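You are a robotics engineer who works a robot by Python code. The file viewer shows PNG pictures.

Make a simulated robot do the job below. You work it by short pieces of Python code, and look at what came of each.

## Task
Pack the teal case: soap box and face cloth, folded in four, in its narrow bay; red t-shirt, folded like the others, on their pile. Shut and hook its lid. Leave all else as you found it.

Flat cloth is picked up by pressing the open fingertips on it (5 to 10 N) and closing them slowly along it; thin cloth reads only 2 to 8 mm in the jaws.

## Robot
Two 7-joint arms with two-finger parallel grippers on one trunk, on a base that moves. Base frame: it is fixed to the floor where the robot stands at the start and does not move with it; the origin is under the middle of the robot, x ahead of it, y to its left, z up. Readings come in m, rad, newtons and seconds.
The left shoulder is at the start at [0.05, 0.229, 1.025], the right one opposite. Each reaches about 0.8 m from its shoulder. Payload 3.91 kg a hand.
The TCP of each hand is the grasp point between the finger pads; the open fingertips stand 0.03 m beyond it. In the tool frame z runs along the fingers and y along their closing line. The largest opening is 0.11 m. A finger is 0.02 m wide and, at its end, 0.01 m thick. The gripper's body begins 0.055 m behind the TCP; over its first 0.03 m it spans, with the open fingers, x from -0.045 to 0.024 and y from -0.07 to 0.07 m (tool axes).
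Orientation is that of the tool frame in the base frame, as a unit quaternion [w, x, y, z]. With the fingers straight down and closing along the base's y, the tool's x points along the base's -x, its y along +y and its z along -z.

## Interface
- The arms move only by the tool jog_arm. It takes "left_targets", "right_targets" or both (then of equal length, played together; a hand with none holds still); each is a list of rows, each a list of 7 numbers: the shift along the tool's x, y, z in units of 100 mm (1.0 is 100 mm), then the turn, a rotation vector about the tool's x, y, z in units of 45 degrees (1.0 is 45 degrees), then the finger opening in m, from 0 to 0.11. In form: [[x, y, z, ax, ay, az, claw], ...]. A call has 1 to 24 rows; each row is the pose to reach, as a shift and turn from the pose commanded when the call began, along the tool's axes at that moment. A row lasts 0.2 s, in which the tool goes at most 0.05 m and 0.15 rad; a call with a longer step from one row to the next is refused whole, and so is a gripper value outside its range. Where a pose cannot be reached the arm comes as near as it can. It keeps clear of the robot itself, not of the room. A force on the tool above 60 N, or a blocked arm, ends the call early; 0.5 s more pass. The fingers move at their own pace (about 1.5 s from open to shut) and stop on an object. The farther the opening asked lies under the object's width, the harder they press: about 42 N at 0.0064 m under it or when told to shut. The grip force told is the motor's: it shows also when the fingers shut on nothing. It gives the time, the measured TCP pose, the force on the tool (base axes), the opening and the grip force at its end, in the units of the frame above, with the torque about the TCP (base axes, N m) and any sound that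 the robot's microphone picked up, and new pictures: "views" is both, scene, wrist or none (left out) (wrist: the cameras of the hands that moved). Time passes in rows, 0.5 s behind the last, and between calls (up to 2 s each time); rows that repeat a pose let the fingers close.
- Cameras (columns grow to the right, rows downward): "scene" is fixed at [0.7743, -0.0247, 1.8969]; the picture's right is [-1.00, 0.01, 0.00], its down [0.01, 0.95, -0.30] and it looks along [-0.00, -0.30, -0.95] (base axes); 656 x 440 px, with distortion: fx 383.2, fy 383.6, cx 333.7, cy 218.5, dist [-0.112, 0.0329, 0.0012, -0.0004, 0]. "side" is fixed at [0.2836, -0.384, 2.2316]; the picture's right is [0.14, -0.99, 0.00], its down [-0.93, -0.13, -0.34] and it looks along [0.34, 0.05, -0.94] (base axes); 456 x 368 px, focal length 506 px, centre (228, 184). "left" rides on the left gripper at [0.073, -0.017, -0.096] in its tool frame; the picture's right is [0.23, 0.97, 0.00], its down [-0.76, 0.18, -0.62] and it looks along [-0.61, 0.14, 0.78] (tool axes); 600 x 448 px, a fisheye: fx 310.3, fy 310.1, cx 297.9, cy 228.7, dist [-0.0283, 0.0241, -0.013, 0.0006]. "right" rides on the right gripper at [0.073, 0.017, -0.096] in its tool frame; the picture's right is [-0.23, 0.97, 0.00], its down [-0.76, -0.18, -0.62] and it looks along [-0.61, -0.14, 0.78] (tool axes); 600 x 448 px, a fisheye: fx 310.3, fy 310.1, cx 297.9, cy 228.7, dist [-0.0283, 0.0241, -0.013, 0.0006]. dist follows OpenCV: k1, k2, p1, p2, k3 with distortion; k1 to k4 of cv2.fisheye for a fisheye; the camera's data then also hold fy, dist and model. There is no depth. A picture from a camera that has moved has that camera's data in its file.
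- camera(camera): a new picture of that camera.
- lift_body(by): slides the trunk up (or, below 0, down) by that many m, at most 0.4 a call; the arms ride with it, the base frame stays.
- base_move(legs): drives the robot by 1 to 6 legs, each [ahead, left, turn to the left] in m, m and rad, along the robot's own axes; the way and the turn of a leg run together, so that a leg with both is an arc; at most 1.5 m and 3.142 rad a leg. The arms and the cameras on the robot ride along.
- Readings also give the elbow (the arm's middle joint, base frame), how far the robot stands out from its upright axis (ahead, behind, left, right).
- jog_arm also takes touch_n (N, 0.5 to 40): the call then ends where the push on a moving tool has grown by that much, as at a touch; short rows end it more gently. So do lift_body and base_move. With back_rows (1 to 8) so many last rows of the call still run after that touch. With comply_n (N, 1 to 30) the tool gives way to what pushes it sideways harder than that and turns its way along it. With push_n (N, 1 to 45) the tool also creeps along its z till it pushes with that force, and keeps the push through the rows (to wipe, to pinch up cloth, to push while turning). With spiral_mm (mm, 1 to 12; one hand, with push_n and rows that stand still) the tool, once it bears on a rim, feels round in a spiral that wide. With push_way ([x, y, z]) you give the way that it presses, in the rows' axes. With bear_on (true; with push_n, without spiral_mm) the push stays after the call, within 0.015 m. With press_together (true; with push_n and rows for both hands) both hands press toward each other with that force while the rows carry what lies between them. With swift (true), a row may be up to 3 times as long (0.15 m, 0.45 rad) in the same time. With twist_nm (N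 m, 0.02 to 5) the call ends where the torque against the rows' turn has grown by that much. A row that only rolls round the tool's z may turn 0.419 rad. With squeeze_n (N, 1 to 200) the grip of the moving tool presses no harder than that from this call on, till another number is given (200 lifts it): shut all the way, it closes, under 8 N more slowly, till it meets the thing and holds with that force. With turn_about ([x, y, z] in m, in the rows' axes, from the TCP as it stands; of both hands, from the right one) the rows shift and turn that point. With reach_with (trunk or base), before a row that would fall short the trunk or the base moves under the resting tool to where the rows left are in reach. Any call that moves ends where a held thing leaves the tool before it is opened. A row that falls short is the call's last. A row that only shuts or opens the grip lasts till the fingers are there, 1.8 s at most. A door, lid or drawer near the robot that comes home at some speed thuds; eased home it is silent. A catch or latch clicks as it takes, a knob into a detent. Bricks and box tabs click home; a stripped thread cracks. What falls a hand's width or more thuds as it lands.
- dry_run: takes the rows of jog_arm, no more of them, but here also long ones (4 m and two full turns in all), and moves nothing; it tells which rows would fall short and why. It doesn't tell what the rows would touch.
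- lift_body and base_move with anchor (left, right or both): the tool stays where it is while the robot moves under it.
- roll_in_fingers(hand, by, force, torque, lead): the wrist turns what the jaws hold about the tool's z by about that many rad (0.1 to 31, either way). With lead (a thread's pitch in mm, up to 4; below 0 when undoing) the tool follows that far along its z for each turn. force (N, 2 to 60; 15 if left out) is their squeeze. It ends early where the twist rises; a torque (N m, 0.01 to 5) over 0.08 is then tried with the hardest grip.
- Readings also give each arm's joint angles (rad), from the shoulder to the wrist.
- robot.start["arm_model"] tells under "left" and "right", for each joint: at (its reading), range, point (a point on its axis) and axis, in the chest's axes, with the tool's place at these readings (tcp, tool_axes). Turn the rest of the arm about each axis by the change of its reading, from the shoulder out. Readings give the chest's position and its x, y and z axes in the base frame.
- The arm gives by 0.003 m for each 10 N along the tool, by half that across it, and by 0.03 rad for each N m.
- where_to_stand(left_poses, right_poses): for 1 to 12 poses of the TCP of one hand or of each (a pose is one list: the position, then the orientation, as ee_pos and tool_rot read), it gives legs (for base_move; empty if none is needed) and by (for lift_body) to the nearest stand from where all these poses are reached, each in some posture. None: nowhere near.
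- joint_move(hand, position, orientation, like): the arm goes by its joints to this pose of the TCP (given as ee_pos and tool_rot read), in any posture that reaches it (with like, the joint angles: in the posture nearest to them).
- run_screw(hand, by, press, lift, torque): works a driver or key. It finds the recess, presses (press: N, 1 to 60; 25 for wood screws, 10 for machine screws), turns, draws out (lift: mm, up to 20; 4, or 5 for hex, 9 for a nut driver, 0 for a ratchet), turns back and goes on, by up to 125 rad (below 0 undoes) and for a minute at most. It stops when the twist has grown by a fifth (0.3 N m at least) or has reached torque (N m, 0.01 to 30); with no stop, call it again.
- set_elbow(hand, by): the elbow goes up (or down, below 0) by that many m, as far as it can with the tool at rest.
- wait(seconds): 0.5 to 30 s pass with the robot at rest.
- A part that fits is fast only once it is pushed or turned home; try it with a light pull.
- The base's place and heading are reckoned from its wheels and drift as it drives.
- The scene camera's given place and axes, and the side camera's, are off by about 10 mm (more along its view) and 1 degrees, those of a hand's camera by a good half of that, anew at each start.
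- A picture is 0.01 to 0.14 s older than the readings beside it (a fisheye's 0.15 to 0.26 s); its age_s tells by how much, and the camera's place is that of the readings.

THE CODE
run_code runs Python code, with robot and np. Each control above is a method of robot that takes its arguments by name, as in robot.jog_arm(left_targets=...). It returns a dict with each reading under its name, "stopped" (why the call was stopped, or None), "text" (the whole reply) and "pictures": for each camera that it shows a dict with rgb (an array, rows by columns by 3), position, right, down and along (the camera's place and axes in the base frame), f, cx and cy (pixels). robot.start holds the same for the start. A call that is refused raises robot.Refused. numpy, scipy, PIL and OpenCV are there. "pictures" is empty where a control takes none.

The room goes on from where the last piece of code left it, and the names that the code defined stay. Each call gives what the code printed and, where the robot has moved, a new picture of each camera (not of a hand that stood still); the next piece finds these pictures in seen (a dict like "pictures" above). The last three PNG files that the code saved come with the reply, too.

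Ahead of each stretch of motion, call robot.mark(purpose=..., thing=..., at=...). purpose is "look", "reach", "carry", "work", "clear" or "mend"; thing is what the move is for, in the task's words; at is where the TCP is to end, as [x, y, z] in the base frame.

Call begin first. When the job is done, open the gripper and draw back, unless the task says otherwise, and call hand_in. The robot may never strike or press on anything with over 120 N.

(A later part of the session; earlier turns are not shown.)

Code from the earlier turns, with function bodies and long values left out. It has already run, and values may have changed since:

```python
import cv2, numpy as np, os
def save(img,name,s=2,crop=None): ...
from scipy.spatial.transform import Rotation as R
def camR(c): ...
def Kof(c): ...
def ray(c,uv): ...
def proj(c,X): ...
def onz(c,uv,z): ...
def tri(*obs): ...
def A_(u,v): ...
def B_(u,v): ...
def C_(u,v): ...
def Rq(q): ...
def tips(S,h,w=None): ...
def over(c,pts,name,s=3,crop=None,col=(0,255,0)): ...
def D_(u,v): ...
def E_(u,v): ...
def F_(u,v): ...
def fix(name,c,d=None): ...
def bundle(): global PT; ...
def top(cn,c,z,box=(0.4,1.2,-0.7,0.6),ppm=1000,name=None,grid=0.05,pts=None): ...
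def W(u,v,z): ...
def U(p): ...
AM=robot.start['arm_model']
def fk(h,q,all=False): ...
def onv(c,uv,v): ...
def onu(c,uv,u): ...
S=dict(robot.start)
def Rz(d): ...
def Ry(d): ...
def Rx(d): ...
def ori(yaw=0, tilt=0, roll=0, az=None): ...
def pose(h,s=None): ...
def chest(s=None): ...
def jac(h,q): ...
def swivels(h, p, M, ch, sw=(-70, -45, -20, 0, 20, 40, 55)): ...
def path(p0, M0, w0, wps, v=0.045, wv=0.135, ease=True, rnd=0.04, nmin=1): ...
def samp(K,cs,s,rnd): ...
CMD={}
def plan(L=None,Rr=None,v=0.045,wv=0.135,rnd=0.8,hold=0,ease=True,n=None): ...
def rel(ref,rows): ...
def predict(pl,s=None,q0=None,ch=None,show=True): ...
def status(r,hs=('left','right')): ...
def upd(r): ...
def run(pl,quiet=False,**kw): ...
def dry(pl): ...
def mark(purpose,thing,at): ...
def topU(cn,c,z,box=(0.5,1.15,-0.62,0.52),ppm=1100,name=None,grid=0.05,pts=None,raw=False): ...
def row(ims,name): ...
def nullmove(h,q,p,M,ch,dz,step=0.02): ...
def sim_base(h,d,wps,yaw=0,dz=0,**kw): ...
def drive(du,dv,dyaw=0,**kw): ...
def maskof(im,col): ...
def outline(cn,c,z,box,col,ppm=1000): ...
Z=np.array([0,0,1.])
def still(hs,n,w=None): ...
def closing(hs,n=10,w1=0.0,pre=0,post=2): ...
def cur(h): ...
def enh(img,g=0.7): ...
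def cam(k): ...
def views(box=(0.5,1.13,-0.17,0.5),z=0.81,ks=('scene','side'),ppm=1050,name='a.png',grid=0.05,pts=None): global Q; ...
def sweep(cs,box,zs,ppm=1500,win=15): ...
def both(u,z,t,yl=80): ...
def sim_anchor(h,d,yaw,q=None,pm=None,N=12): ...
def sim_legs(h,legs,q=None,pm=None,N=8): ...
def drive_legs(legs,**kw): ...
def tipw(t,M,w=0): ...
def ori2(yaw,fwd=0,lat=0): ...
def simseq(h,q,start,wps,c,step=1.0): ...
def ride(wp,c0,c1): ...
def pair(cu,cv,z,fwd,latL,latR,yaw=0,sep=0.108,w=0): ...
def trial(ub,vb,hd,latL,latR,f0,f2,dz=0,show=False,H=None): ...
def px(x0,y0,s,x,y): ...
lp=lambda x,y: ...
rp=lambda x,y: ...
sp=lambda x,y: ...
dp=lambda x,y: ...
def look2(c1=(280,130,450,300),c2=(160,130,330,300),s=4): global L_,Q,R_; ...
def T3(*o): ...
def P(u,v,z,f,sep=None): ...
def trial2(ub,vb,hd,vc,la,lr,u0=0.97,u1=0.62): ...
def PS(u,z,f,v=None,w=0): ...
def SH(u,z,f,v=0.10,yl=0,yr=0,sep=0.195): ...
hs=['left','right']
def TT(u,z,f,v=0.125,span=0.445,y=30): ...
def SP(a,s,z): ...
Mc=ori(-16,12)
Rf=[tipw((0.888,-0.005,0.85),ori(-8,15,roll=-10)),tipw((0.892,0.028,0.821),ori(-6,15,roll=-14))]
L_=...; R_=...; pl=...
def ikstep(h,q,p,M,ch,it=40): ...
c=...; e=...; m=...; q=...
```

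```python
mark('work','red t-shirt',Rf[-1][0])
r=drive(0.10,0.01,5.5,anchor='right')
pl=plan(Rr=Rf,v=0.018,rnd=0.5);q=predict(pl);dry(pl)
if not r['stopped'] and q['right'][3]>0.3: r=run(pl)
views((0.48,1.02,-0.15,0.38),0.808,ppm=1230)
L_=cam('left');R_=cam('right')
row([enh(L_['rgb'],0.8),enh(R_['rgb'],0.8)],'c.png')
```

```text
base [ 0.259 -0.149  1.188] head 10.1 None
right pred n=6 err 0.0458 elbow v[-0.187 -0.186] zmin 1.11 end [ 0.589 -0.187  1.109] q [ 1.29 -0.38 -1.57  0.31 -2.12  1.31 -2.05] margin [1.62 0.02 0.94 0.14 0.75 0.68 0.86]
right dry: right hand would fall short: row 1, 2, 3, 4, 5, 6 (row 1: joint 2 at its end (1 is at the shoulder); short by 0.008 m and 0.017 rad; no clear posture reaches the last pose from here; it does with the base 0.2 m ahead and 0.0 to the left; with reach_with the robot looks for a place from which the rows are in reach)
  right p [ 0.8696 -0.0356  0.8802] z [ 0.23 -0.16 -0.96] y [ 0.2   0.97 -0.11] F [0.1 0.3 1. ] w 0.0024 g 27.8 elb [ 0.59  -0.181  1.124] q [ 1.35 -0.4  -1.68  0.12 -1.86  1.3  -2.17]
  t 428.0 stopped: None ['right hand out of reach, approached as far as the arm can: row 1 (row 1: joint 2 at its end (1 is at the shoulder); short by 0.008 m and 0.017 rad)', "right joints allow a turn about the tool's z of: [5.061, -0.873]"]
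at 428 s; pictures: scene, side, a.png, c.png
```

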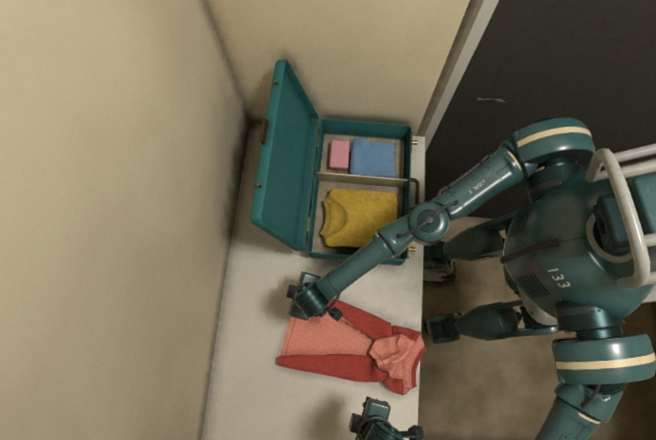

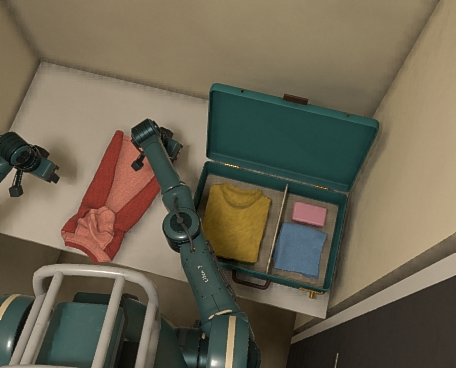

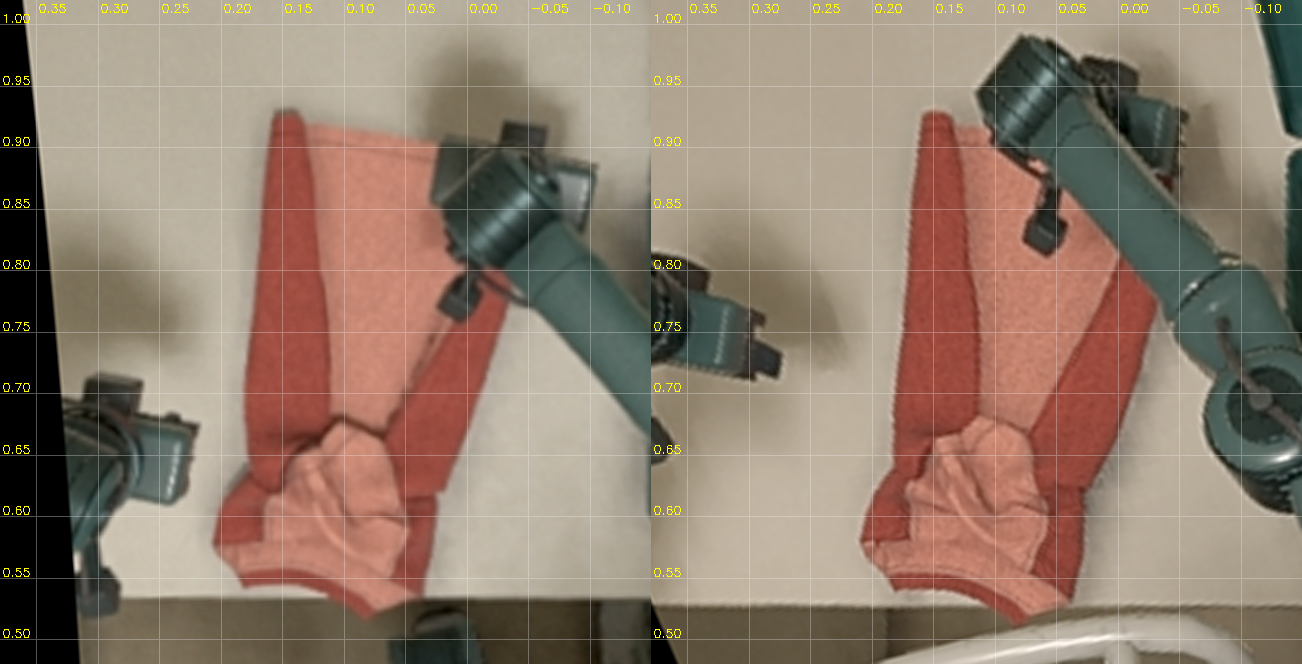

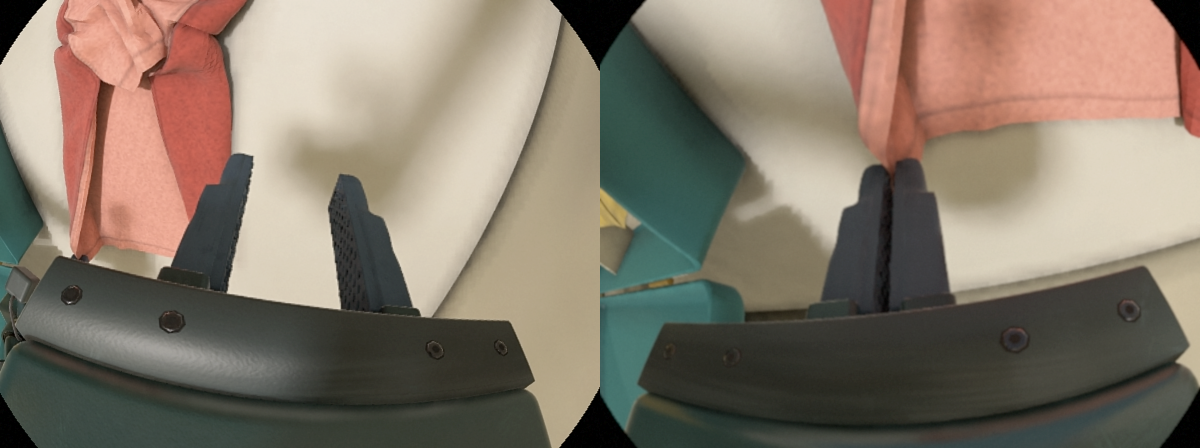

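```python
p,M,_=cur('right');t=p+0.03*M[:,2];print(t)
pl=plan(Rr=[tipw(t,ori(-8,22,roll=2))],wv=0.08);q=predict(pl)
r=run(pl)
if not r['stopped']:
    r=drive(0.10,0.01,5.5,anchor='right');print(r['text'][-300:])
    pl=plan(Rr=Rf,v=0.018,wv=0.08,rnd=0.5);q=predict(pl);dry(pl)
    if chest()[0][0]>0.34: r=run(pl)
views((0.48,1.02,-0.15,0.38),0.808,ppm=1230)
L_=cam('left');R_=cam('right')
row([enh(L_['rgb'],0.8),enh(R_['rgb'],0.8)],'c.png')
```

```text
[ 0.8764 -0.0404  0.8514]
right pred n=4 err 0.0000 elbow v[-0.286 -0.222] zmin 1.13 end [ 0.642 -0.286  1.128] q [ 1.39 -0.02 -1.74  0.87 -1.99  1.19 -1.8 ] margin [1.58 0.16 0.83 0.4  0.88 0.7  0.98]
  right p [ 0.865  -0.0396  0.8798] z [ 0.37 -0.02 -0.93] y [0.13 0.99 0.03] F [ 0.2 -0.1  0.9] w 0.0024 g 28.1 elb [ 0.643 -0.284  1.129] q [ 1.39 -0.03 -1.75  0.87 -1.98  1.18 -1.8 ]
  t 429.2 stopped: None ["right joints allow a turn about the tool's z of: [5.061, -1.222]"]
base [ 0.356 -0.14   1.188] head 15.5 None
 -1.33]
right_elbow: [0.7351, -0.403, 1.141]
trunk travel left (down, up): [-0.408, 0.095]
robot x, y, heading: [0.3399, -0.176, 0.163]
stands out: [0.54, 0.3, 0.55, 0.35]
chest position: [0.3397, -0.1758, 1.188]
chest axes: [[0.9859, 0.1671, 0.0005], [-0.1671, 0.9859, 0.0], [-0.0005, -0.0001, 1.0]]
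right pred n=7 err 0.0001 elbow v[-0.313 -0.168] zmin 1.11 end [ 0.708 -0.168  1.112] q [ 1.32 -0.29 -1.81  0.57 -1.88  1.45 -1.78] margin [1.54 0.11 0.75 0.53 0.81 0.53 1.22]
right dry: every row is in reach
  right p [0.8861 0.0361 0.8489] z [ 0.23 -0.27 -0.94] y [ 0.17  0.96 -0.23] F [-0.   0.2  1.1] w 0.0024 g 27.9 elb [ 0.708 -0.167  1.112] q [ 1.32 -0.29 -1.81  0.56 -1.88  1.45 -1.78]
  t 434.0 stopped: None ["right joints allow a turn about the tool's z of: [4.887, -1.222]"]
at 434 s; pictures: scene, right, left, side, a.png, c.png
```

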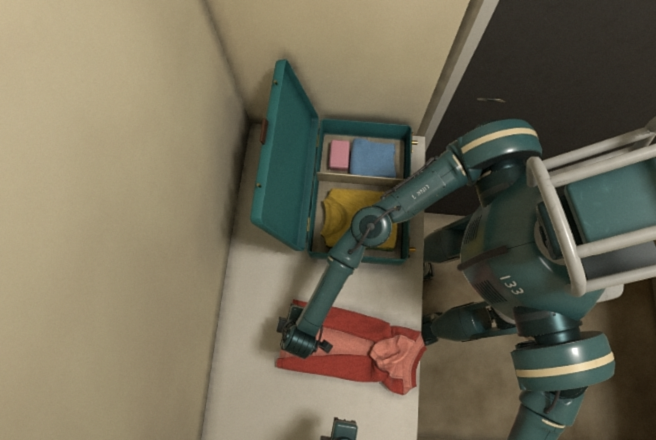

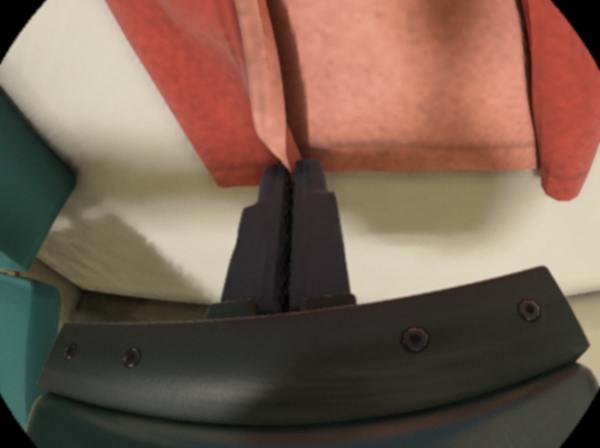

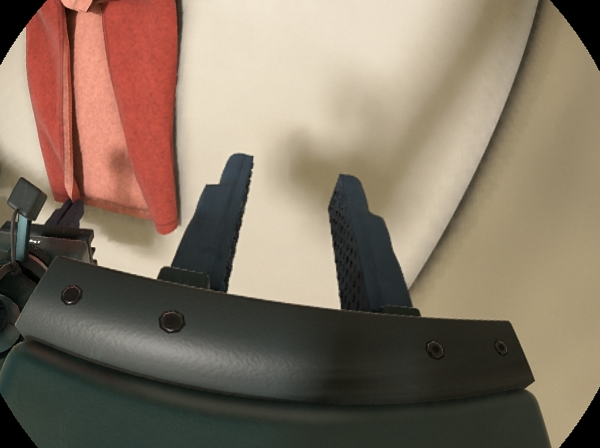

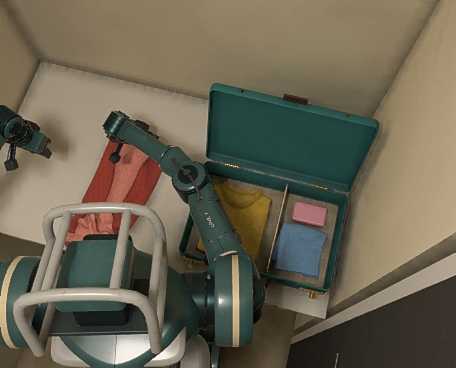

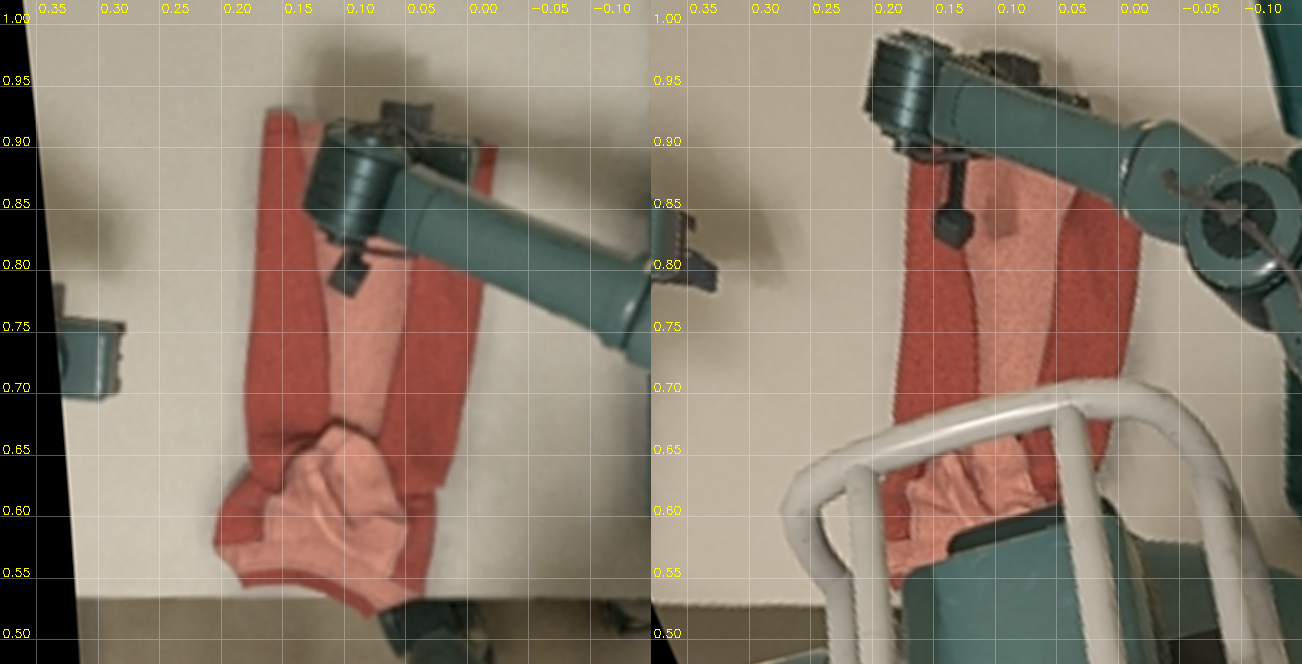

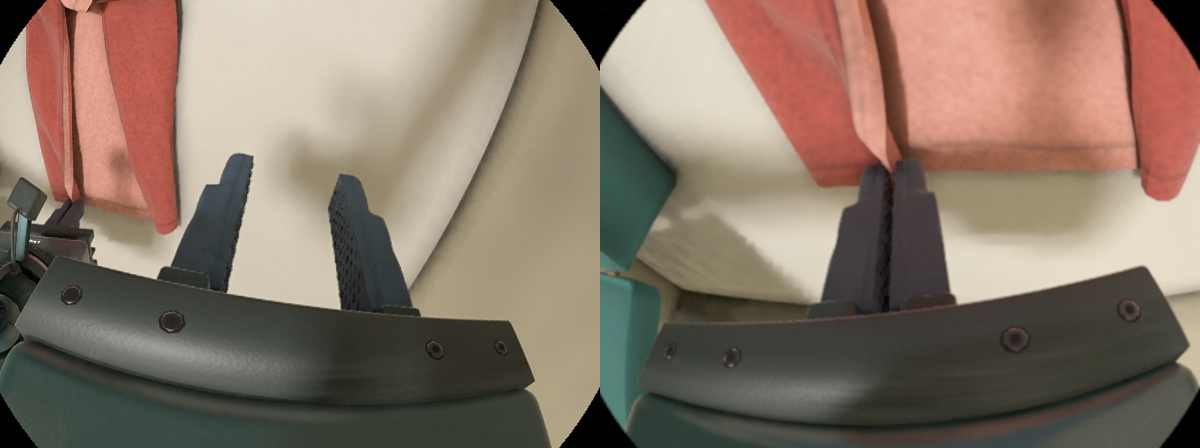

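```python
p,M,_=cur('right')
mark('reach','red t-shirt',(0.90,0.075,0.875))
r=run(plan(Rr=[(p+[0,0.004,0.001],M,0.026)],n=2,ease=False),quiet=True)
MLh=Rz(-8)@ori2(-90,-5,-8);MRh=Rz(-8)@ori2(-90,-5,18)
c0=chest();c1=(c0[0]+[0.0,0.0,0],Rz(-7)@c0[1])
back=lambda wp:ride(wp,c1,c0)
Lh=tipw((0.905,0.158,0.90),Rz(-8)@ori2(-90,0,-8),0.042);Rh=tipw((0.882,-0.012,0.90),Rz(-8)@ori2(-90,0,18),0.042)
pl=plan(L=[tipw((0.80,0.29,0.94),ori(-40,5,az=0),0.04),back(Lh)],Rr=[(p+[0,0.016,0.05],M,0.032),back(Rh)],v=0.045);q=predict(pl);dry(pl)
print(back(Lh)[0],back(Rh)[0])
```

```text
left pred n=18 err 0.0002 elbow v[0.292 0.376] zmin 1.10 end [0.567 0.292 1.1  ] q [ 1.22  0.49 -1.11  1.04  1.3  -1.63 -1.39] margin [1.74 0.89 1.46 0.81 1.56 0.28 1.61]
right pred n=18 err 0.0001 elbow v[-0.302 -0.161] zmin 1.11 end [ 0.765 -0.302  1.115] q [ 1.32  0.18 -1.44  1.23 -1.75  1.26 -0.26] margin [1.55 0.09 0.76 0.51 0.99 0.47 1.21]
left dry: every row is in reach
right dry: every row is in reach
[0.8647 0.2268 0.9297] [0.8624 0.0418 0.9285]
at 435 s; pictures: scene, right, side
```

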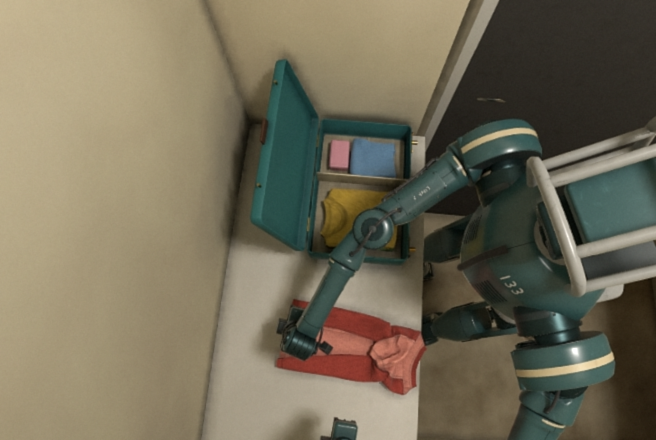

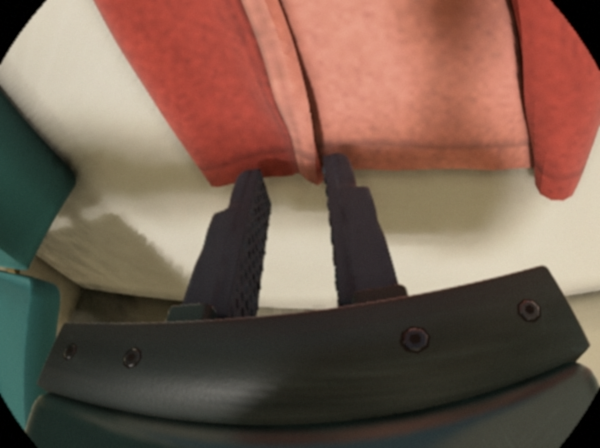

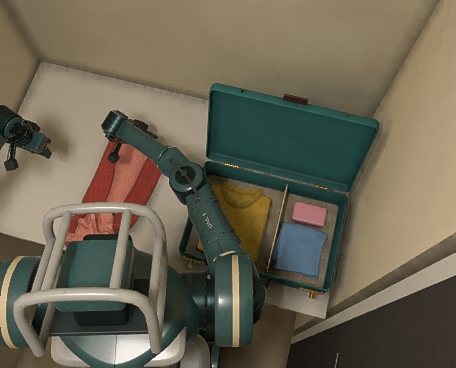

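```python
r=run(pl,quiet=True)
r=drive(0,0,-7)
pl=plan(L=[tipw((0.918,0.154,0.86),MLh,0.042)],Rr=[tipw((0.892,-0.012,0.86),MRh,0.042)],v=0.03);predict(pl);dry(pl)
r=run(pl)
views((0.48,1.02,-0.15,0.38),0.808,ppm=1230,name='b.png')
L_=cam('left');R_=cam('right')
row([enh(topU(k,c,0.808,(0.82,0.99,-0.05,0.20),2600,grid=0.02),0.8) for k,c in(('left',L_),('right',R_))],'a.png')
row([enh(L_['rgb'],0.8),enh(R_['rgb'],0.8)],'c.png')
```

```text
base [ 0.357 -0.139  1.188] head 8.7 None
left pred n=2 err 0.0001 elbow v[0.216 0.242] zmin 1.10 end [0.643 0.216 1.097] q [ 1.23  0.31 -1.12  0.7   1.25 -1.62 -1.53] margin [1.73 0.72 1.44 0.67 1.6  0.37 1.47]
right pred n=2 err 0.0000 elbow v[-0.342 -0.332] zmin 1.10 end [ 0.737 -0.332  1.098] q [ 1.27  0.13 -1.44  1.04 -1.67  1.23 -0.4 ] margin [1.67 0.53 1.12 1.   1.16 0.77 2.6 ]
left dry: every row is in reach
right dry: every row is in reach
  left p [0.9214 0.1574 0.8905] z [-0.1  -0.13 -0.99] y [ 0.99 -0.14 -0.09] F [-0.5 -0.4  0.3] w 0.04 g 0.0 elb [0.643 0.214 1.097] q [ 1.23  0.31 -1.12  0.7   1.25 -1.62 -1.53]
  right p [ 0.893  -0.0218  0.8887] z [-0.04  0.32 -0.95] y [ 0.99 -0.14 -0.08] F [ 0.  -0.1  1.1] w 0.0405 g 0.0 elb [ 0.737 -0.333  1.098] q [ 1.27  0.13 -1.44  1.04 -1.67  1.23 -0.41]
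  t 440.7 stopped: None ["left joints allow a turn about the tool's z of: [1.396, -4.538]", "right joints allow a turn about the tool's z of: [3.491, -2.443]"]
at 441 s; pictures: scene, right, left, side, b.png, a.png, c.png
```

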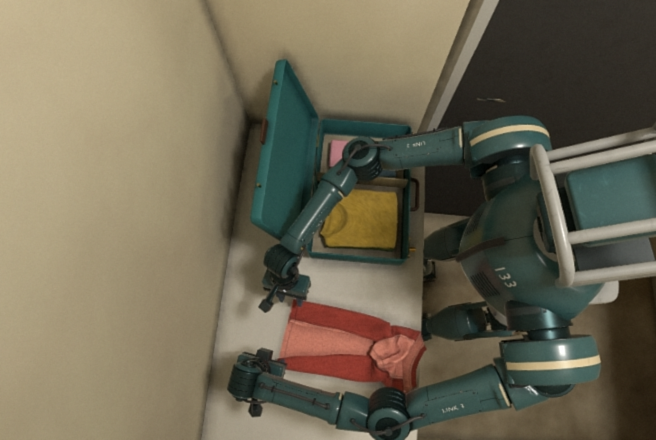

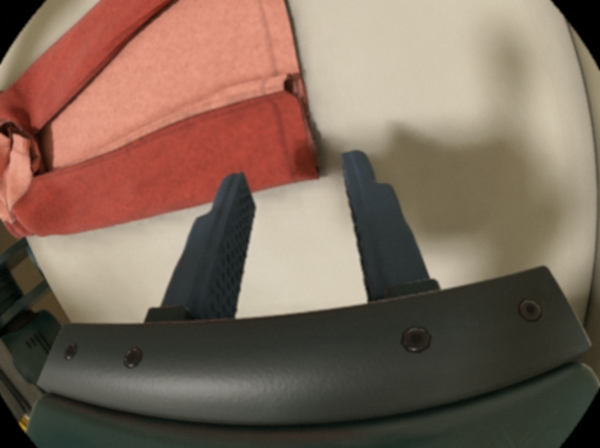

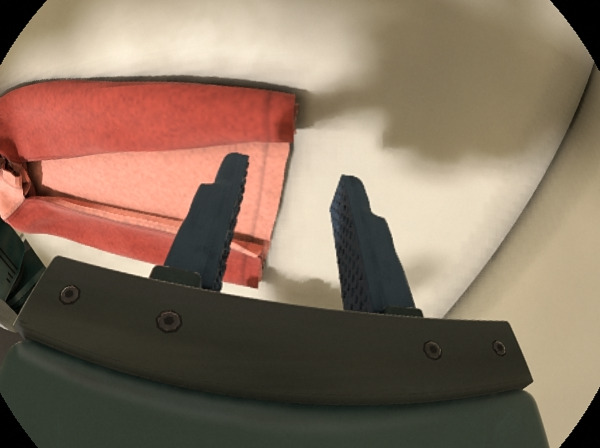

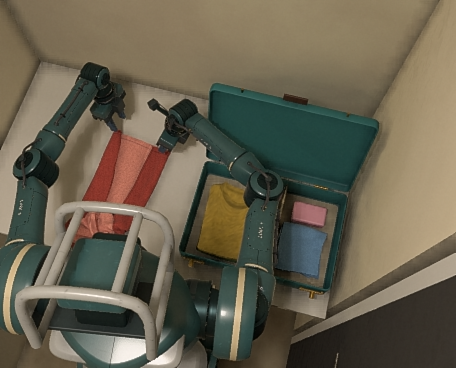

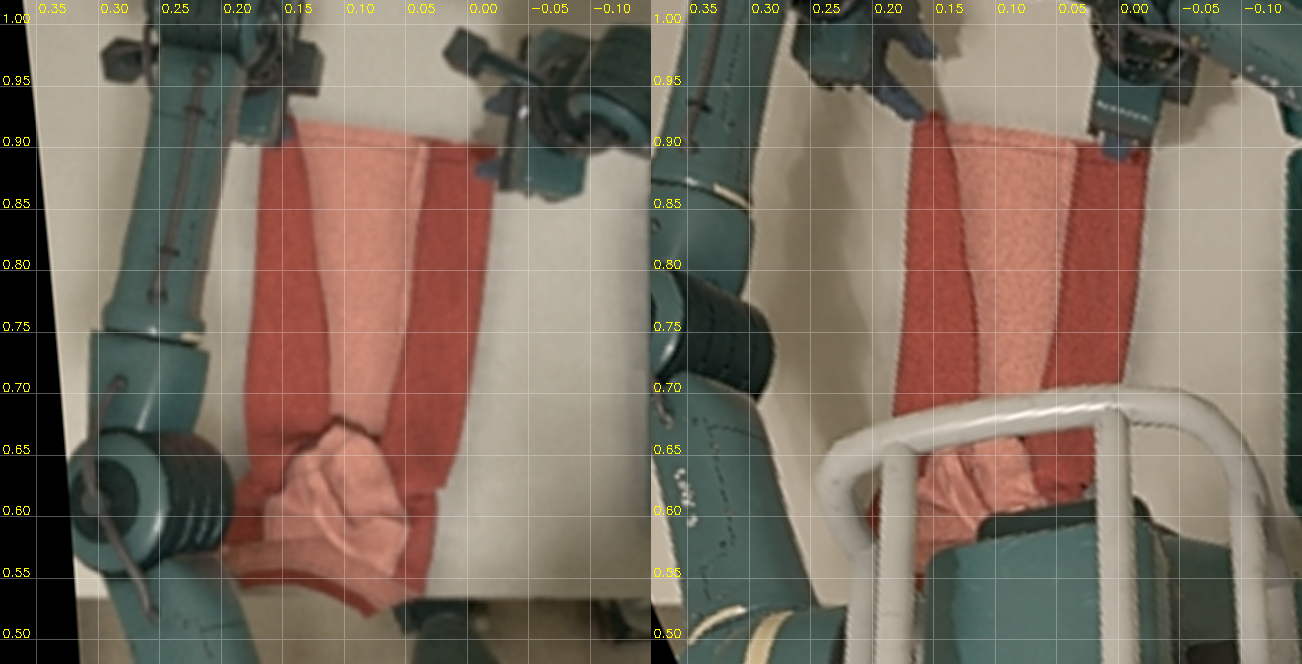

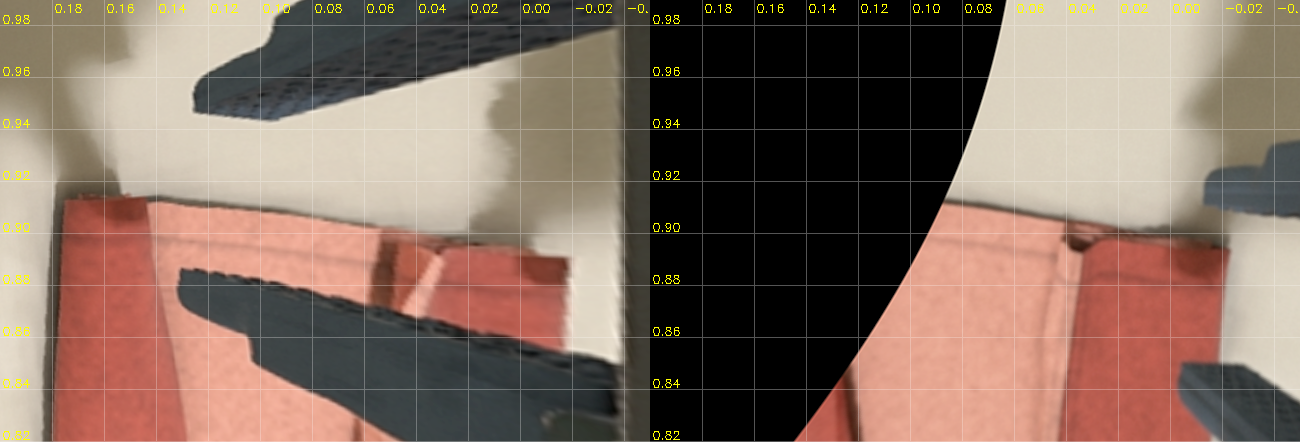

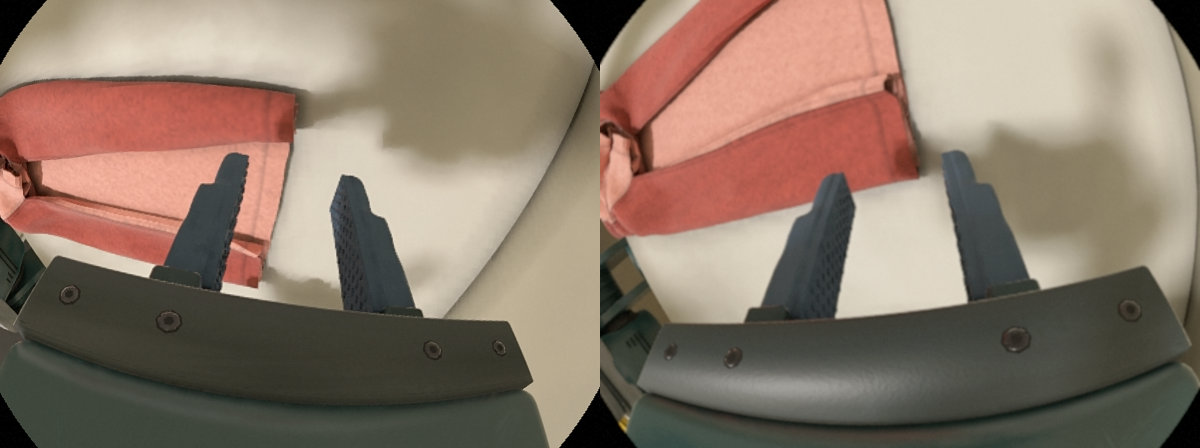

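```python
pl=plan(L=[tipw((0.906,0.159,0.812),MLh,0.042)],Rr=[tipw((0.888,-0.001,0.812),MRh,0.042)],v=0.022);predict(pl)
r=run(pl,quiet=True)
r=run(still(hs,6),push_n=5)
r=run(closing(hs,n=2,post=0),push_n=5)
L_=cam('left');R_=cam('right')
row([enh(L_['rgb'],0.8),enh(R_['rgb'],0.8)],'c.png')
```

```text
left pred n=4 err 0.0001 elbow v[0.216 0.217] zmin 1.07 end [0.633 0.217 1.074] q [ 1.15  0.33 -1.13  0.7   1.23 -1.54 -1.55] margin [1.75 0.72 1.44 0.66 1.62 0.4  1.45]
right pred n=4 err 0.0001 elbow v[-0.329 -0.313] zmin 1.08 end [ 0.727 -0.313  1.076] q [ 1.2   0.06 -1.47  0.92 -1.7   1.16 -0.46] margin [1.71 0.46 1.1  0.88 1.16 0.79 2.54]
  left p [0.9089 0.1617 0.8354] z [-0.1  -0.13 -0.99] y [ 0.99 -0.14 -0.09] F [-1.  -0.1  4.7] w 0.04 g 0.1 elb [0.633 0.213 1.071] q [ 1.14  0.31 -1.12  0.68  1.22 -1.52 -1.56]
  right p [ 0.8883 -0.0089  0.8346] z [-0.03  0.32 -0.95] y [ 0.99 -0.14 -0.08] F [ 0.2 -0.1  1. ] w 0.0405 g 0.1 elb [ 0.726 -0.31   1.074] q [ 1.19  0.05 -1.48  0.9  -1.7   1.14 -0.46]
  t 443.8 stopped: None ["left joints allow a turn about the tool's z of: [1.396, -4.712]", "right joints allow a turn about the tool's z of: [3.491, -2.443]"]
  left p [0.9082 0.1609 0.8362] z [-0.11 -0.12 -0.99] y [ 0.99 -0.14 -0.09] F [-0.6  0.   3.9] w 0.004 g 42.2 elb [0.633 0.213 1.071] q [ 1.14  0.31 -1.12  0.68  1.22 -1.53 -1.56]
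  right p [ 0.8884 -0.0081  0.8331] z [-0.03  0.32 -0.95] y [ 0.99 -0.14 -0.08] F [-0.5 -1.2  6.3] w 0.0033 g 13.1 elb [ 0.725 -0.308  1.073] q [ 1.18  0.04 -1.48  0.9  -1.7   1.14 -0.46]
  t 450.0 stopped: None ["left joints allow a turn about the tool's z of: [1.396, -4.712]", "right joints allow a turn about the tool's z of: [3.491, -2.443]"]
at 450 s; pictures: scene, right, left, side, c.png
```

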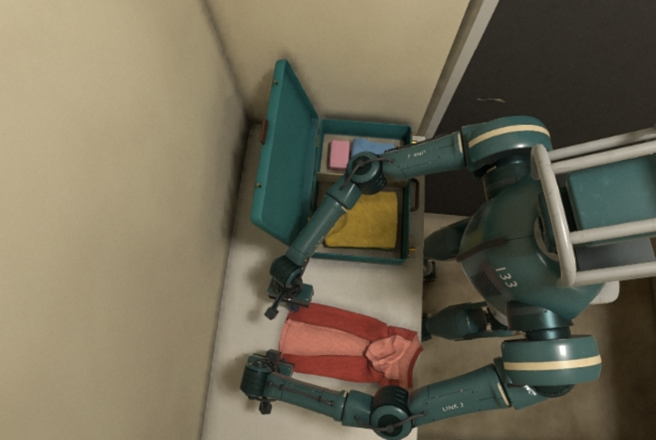

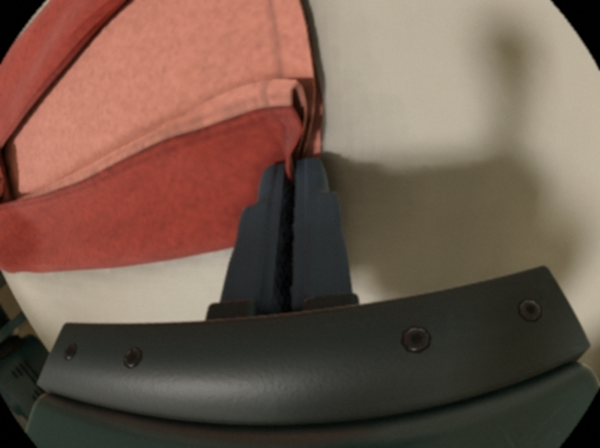

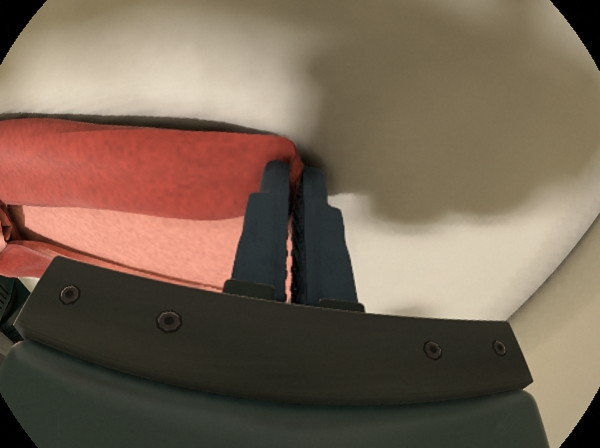

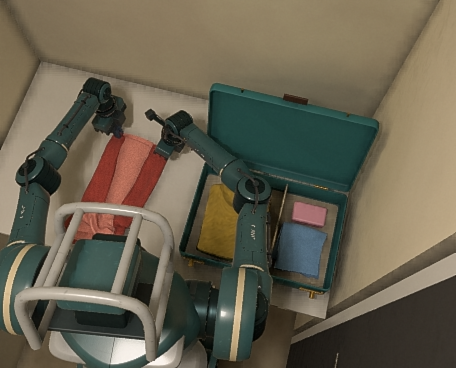

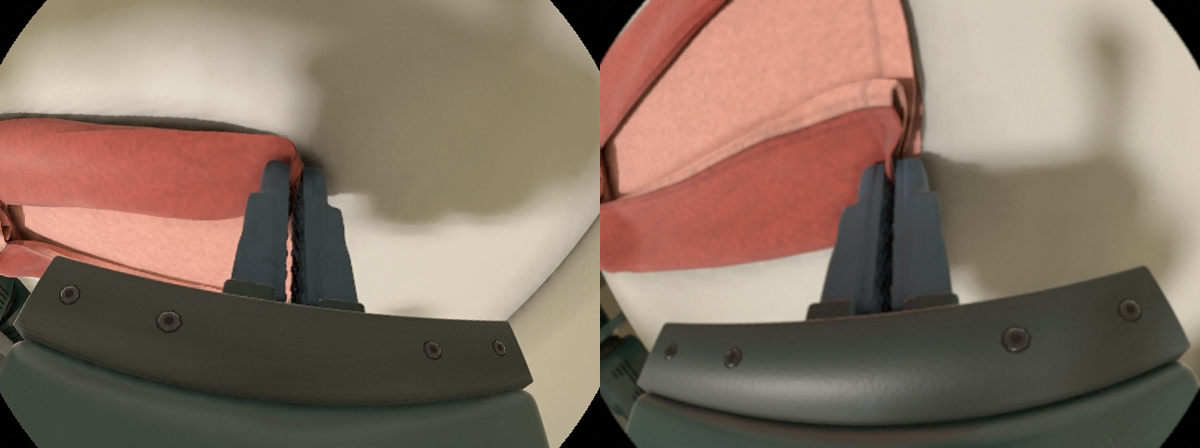

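```python
CMD['left']=(None,None,0.0);CMD['right']=(None,None,0.0)
tl=cur('left')[0]+0.03*cur('left')[1][:,2];tr=cur('right')[0]+0.03*cur('right')[1][:,2];print(tl,tr)
H0=(tl+tr)/2;H0[2]=0.80;AX=Rz(-8.8)@np.array([-1.,0,0])
def XF(d,h,f,sep=0.15,yaw=-8,dv=0):
    c=H0+d*AX+h*Z+np.array([0,dv,0]);return pair(c[0],c[1],c[2],f,-8,18,yaw=yaw,sep=sep)
a=[XF(0.02,0.055,0,0.155),XF(0.07,0.12,8,0.15),XF(0.155,0.165,18,0.146)]
b=[XF(0.25,0.14,25,0.142),XF(0.31,0.09,28,0.138),XF(0.338,0.055,30,0.136)]
pl=plan(L=[w['left'] for w in a],Rr=[w['right'] for w in a],v=0.03);q=predict(pl)
c0=chest();c1=(c0[0]+[-0.21,0,0],c0[1])
for h in hs:
    q1,c=sim_legs(h,[(-0.21,0,0)],q[h],a[-1][h][:2]);q2,E,e,m=simseq(h,q1,a[-1][h],[w[h] for w in b]+[XF(0.39,0.05,35,0.136,yaw=0)[h]],c);print('  ',round(e,4),E[:,1].min().round(3),E[:,1].max().round(3),m.round(2))
mark('work','red t-shirt',(0.735,0.103,0.995))
r=run(pl,squeeze_n=200)
views((0.48,1.02,-0.15,0.38),0.808,ppm=1230)
L_=cam('left');R_=cam('right')
row([enh(L_['rgb'],0.8),enh(R_['rgb'],0.8)],'c.png')
```

```text
[0.905  0.1571 0.8045] [0.8875 0.0024 0.8013]
left pred n=10 err 0.0001 elbow v[0.228 0.384] zmin 1.07 end [0.45  0.384 1.11 ] q [ 0.9   1.14 -0.84  2.08  1.35 -1.45 -1.06] margin [1.84 0.77 1.46 0.43 1.51 0.41 1.49]
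right pred n=10 err 0.0000 elbow v[-0.346 -0.315] zmin 1.08 end [ 0.746 -0.315  1.161] q [ 1.48  0.07 -1.57  1.85 -2.08  1.45  0.47] margin [1.49 0.47 0.99 0.66 0.78 0.55 2.53]
left anchor err 0.0001 elbow v[0.274 0.375] [0.402 0.274 1.111] [ 1.25  0.53 -0.96  1.08  1.21 -1.48 -1.47]
   0.0001 0.306 0.398 [1.5  1.07 1.63 0.31 1.65 0.56 1.62]
right anchor err 0.0000 elbow v[-0.328 -0.300] [ 0.534 -0.3    1.163] [ 1.48  0.02 -1.51  1.08 -1.91  1.21 -0.23]
   0.0001 -0.31 -0.259 [1.49 0.28 0.65 0.8  0.29 0.65 2.44]
  left p [0.7449 0.1825 0.9928] z [ 0.28 -0.19 -0.94] y [ 0.94 -0.13  0.31] F [ 0.3 -0.2  0.5] w 0.004 g 41.5 elb [0.449 0.384 1.107] q [ 0.88  1.13 -0.82  2.08  1.36 -1.46 -1.07]
  right p [0.7242 0.0229 0.9941] z [ 0.32  0.26 -0.91] y [ 0.95 -0.13  0.3 ] F [ 0.2 -0.3  1. ] w 0.0033 g 12.6 elb [ 0.747 -0.315  1.161] q [ 1.48  0.08 -1.56  1.85 -2.06  1.46  0.46]
  t 452.4 stopped: None ["left joints allow a turn about the tool's z of: [1.92, -4.189]", "right joints allow a turn about the tool's z of: [3.142, -3.665]"]
at 453 s; pictures: scene, right, left, side, a.png, c.png
```

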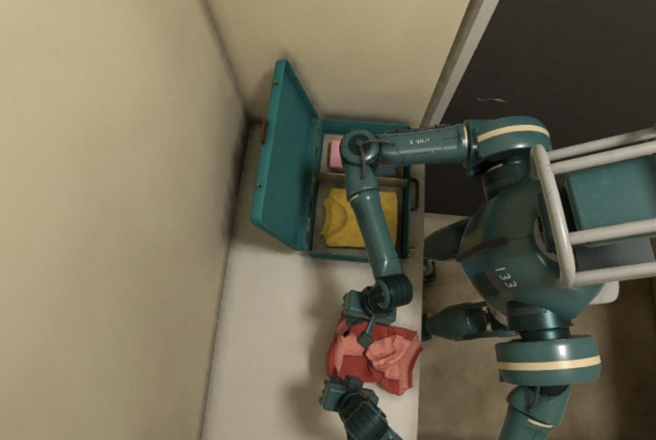

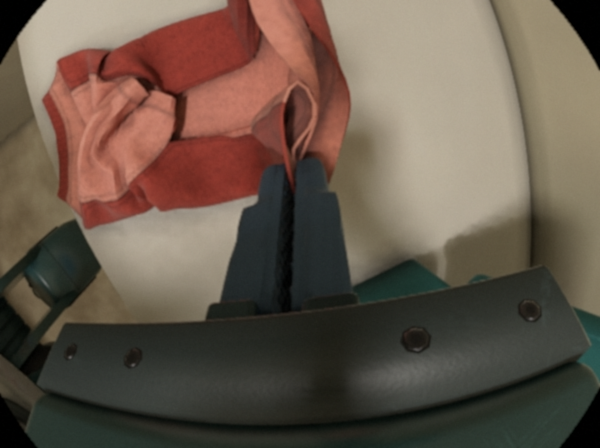

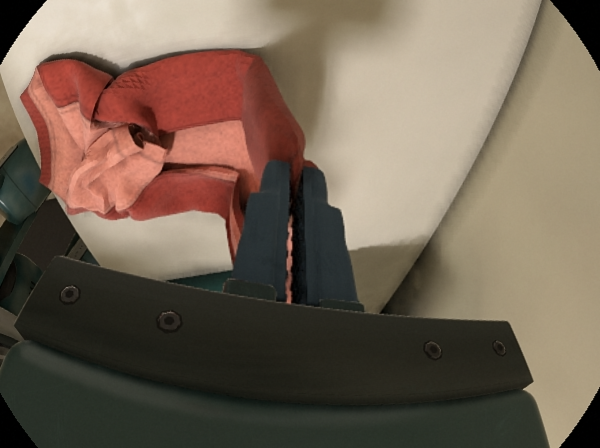

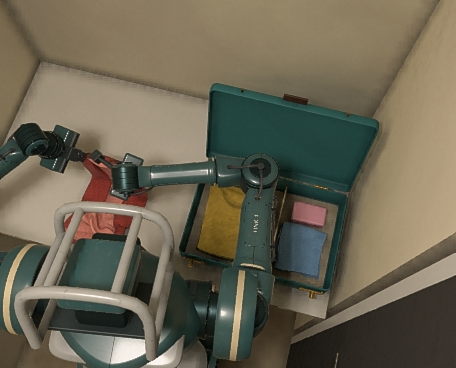

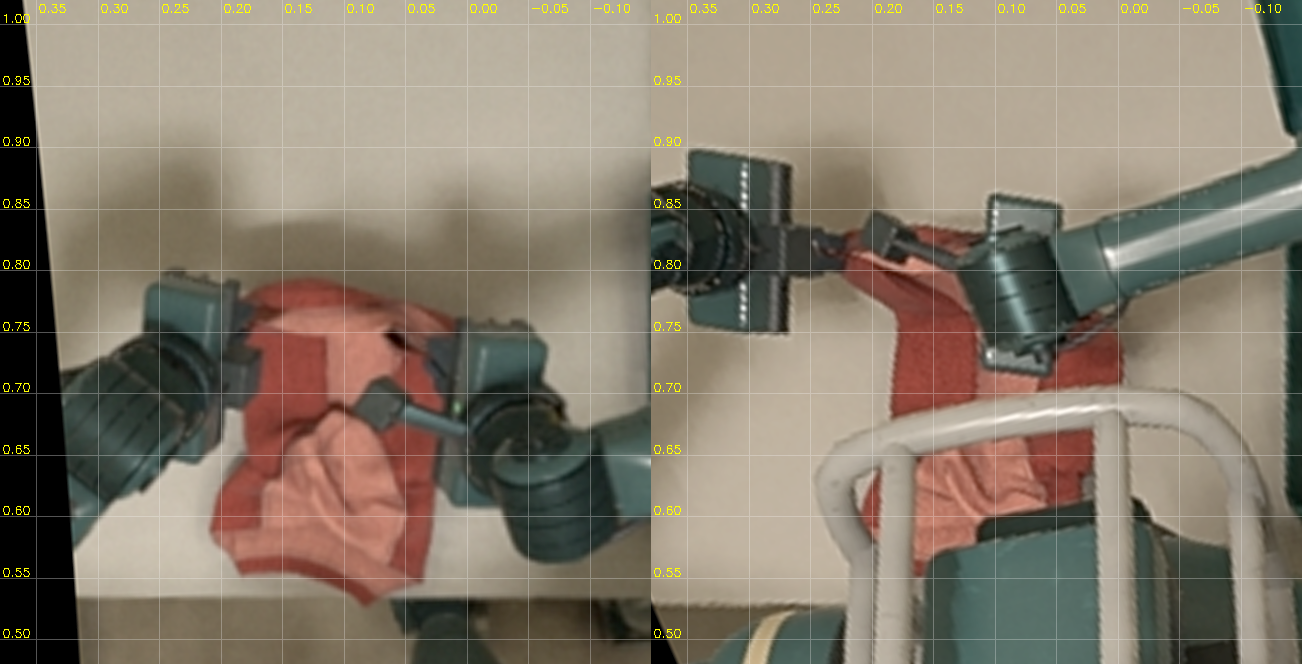

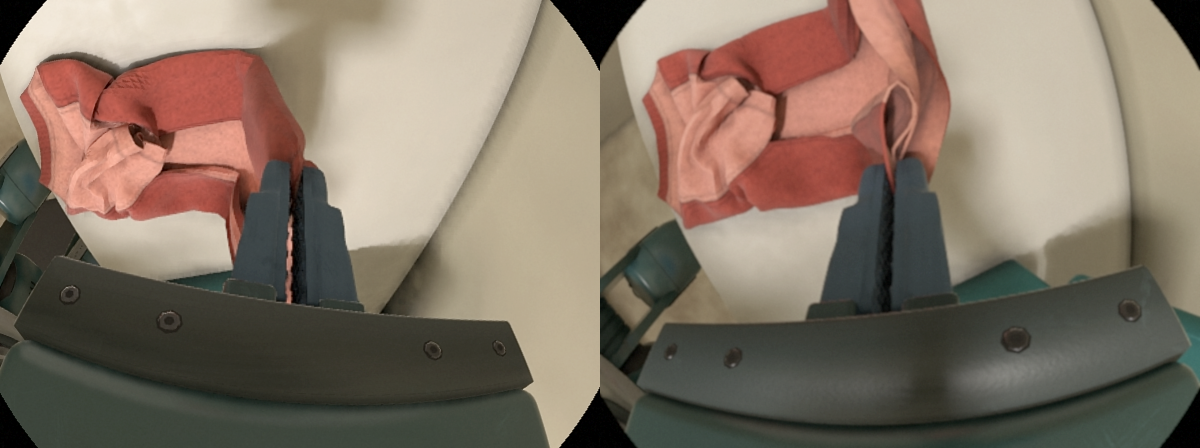

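```python
a2=[XF(0.18,0.183,20,0.146)]
pl=plan(L=[w['left'] for w in a2],Rr=[w['right'] for w in a2],v=0.015);r=run(pl,quiet=True)
mark('work','red t-shirt',(0.548,0.13,0.885))
r=drive(-0.21,0,0,anchor='both')
b=[XF(0.255,0.16,25,0.144),XF(0.315,0.105,28,0.142),XF(0.34,0.062,30,0.14)]
pl=plan(L=[w['left'] for w in b],Rr=[w['right'] for w in b],v=0.028);predict(pl)
if not r['stopped'] and chest()[0][0]<0.2: r=run(pl)
views((0.45,0.85,-0.08,0.30),0.815,ppm=1700,grid=0.02)
L_=cam('left');R_=cam('right')
row([enh(L_['rgb'],0.8),enh(R_['rgb'],0.8)],'c.png')
```

```text
base [ 0.148 -0.139  1.188] head 8.7 None
left pred n=9 err 0.0000 elbow v[0.311 0.386] zmin 1.08 end [0.202 0.386 1.086] q [ 0.58  1.19 -0.87  1.99  1.09 -0.94 -1.17] margin [1.73 1.08 1.66 0.52 1.63 0.52 1.64]
right pred n=9 err 0.0000 elbow v[-0.312 -0.272] zmin 1.11 end [ 0.52  -0.272  1.108] q [ 1.32 -0.07 -1.81  1.64 -2.46  1.36  0.53] margin [1.46 0.33 0.75 0.86 0.41 0.65 2.47]
  left p [0.5557 0.207  0.8872] z [ 0.47 -0.21 -0.86] y [ 0.86 -0.12  0.5 ] F [ 0.2 -0.2  0.7] w 0.004 g 42.1 elb [0.202 0.385 1.084] q [ 0.57  1.18 -0.86  1.99  1.09 -0.95 -1.18]
  right p [0.5351 0.0549 0.8867] z [ 0.52  0.24 -0.82] y [ 0.86 -0.12  0.5 ] F [-0.  -0.5  0.9] w 0.0033 g 12.9 elb [ 0.519 -0.273  1.107] q [ 1.32 -0.07 -1.81  1.64 -2.46  1.36  0.54]
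  t 461.4 stopped: None ["left joints allow a turn about the tool's z of: [1.92, -5.236]", "right joints allow a turn about the tool's z of: [2.793, -4.014]"]
at 462 s; pictures: scene, right, left, side, a.png, c.png
```

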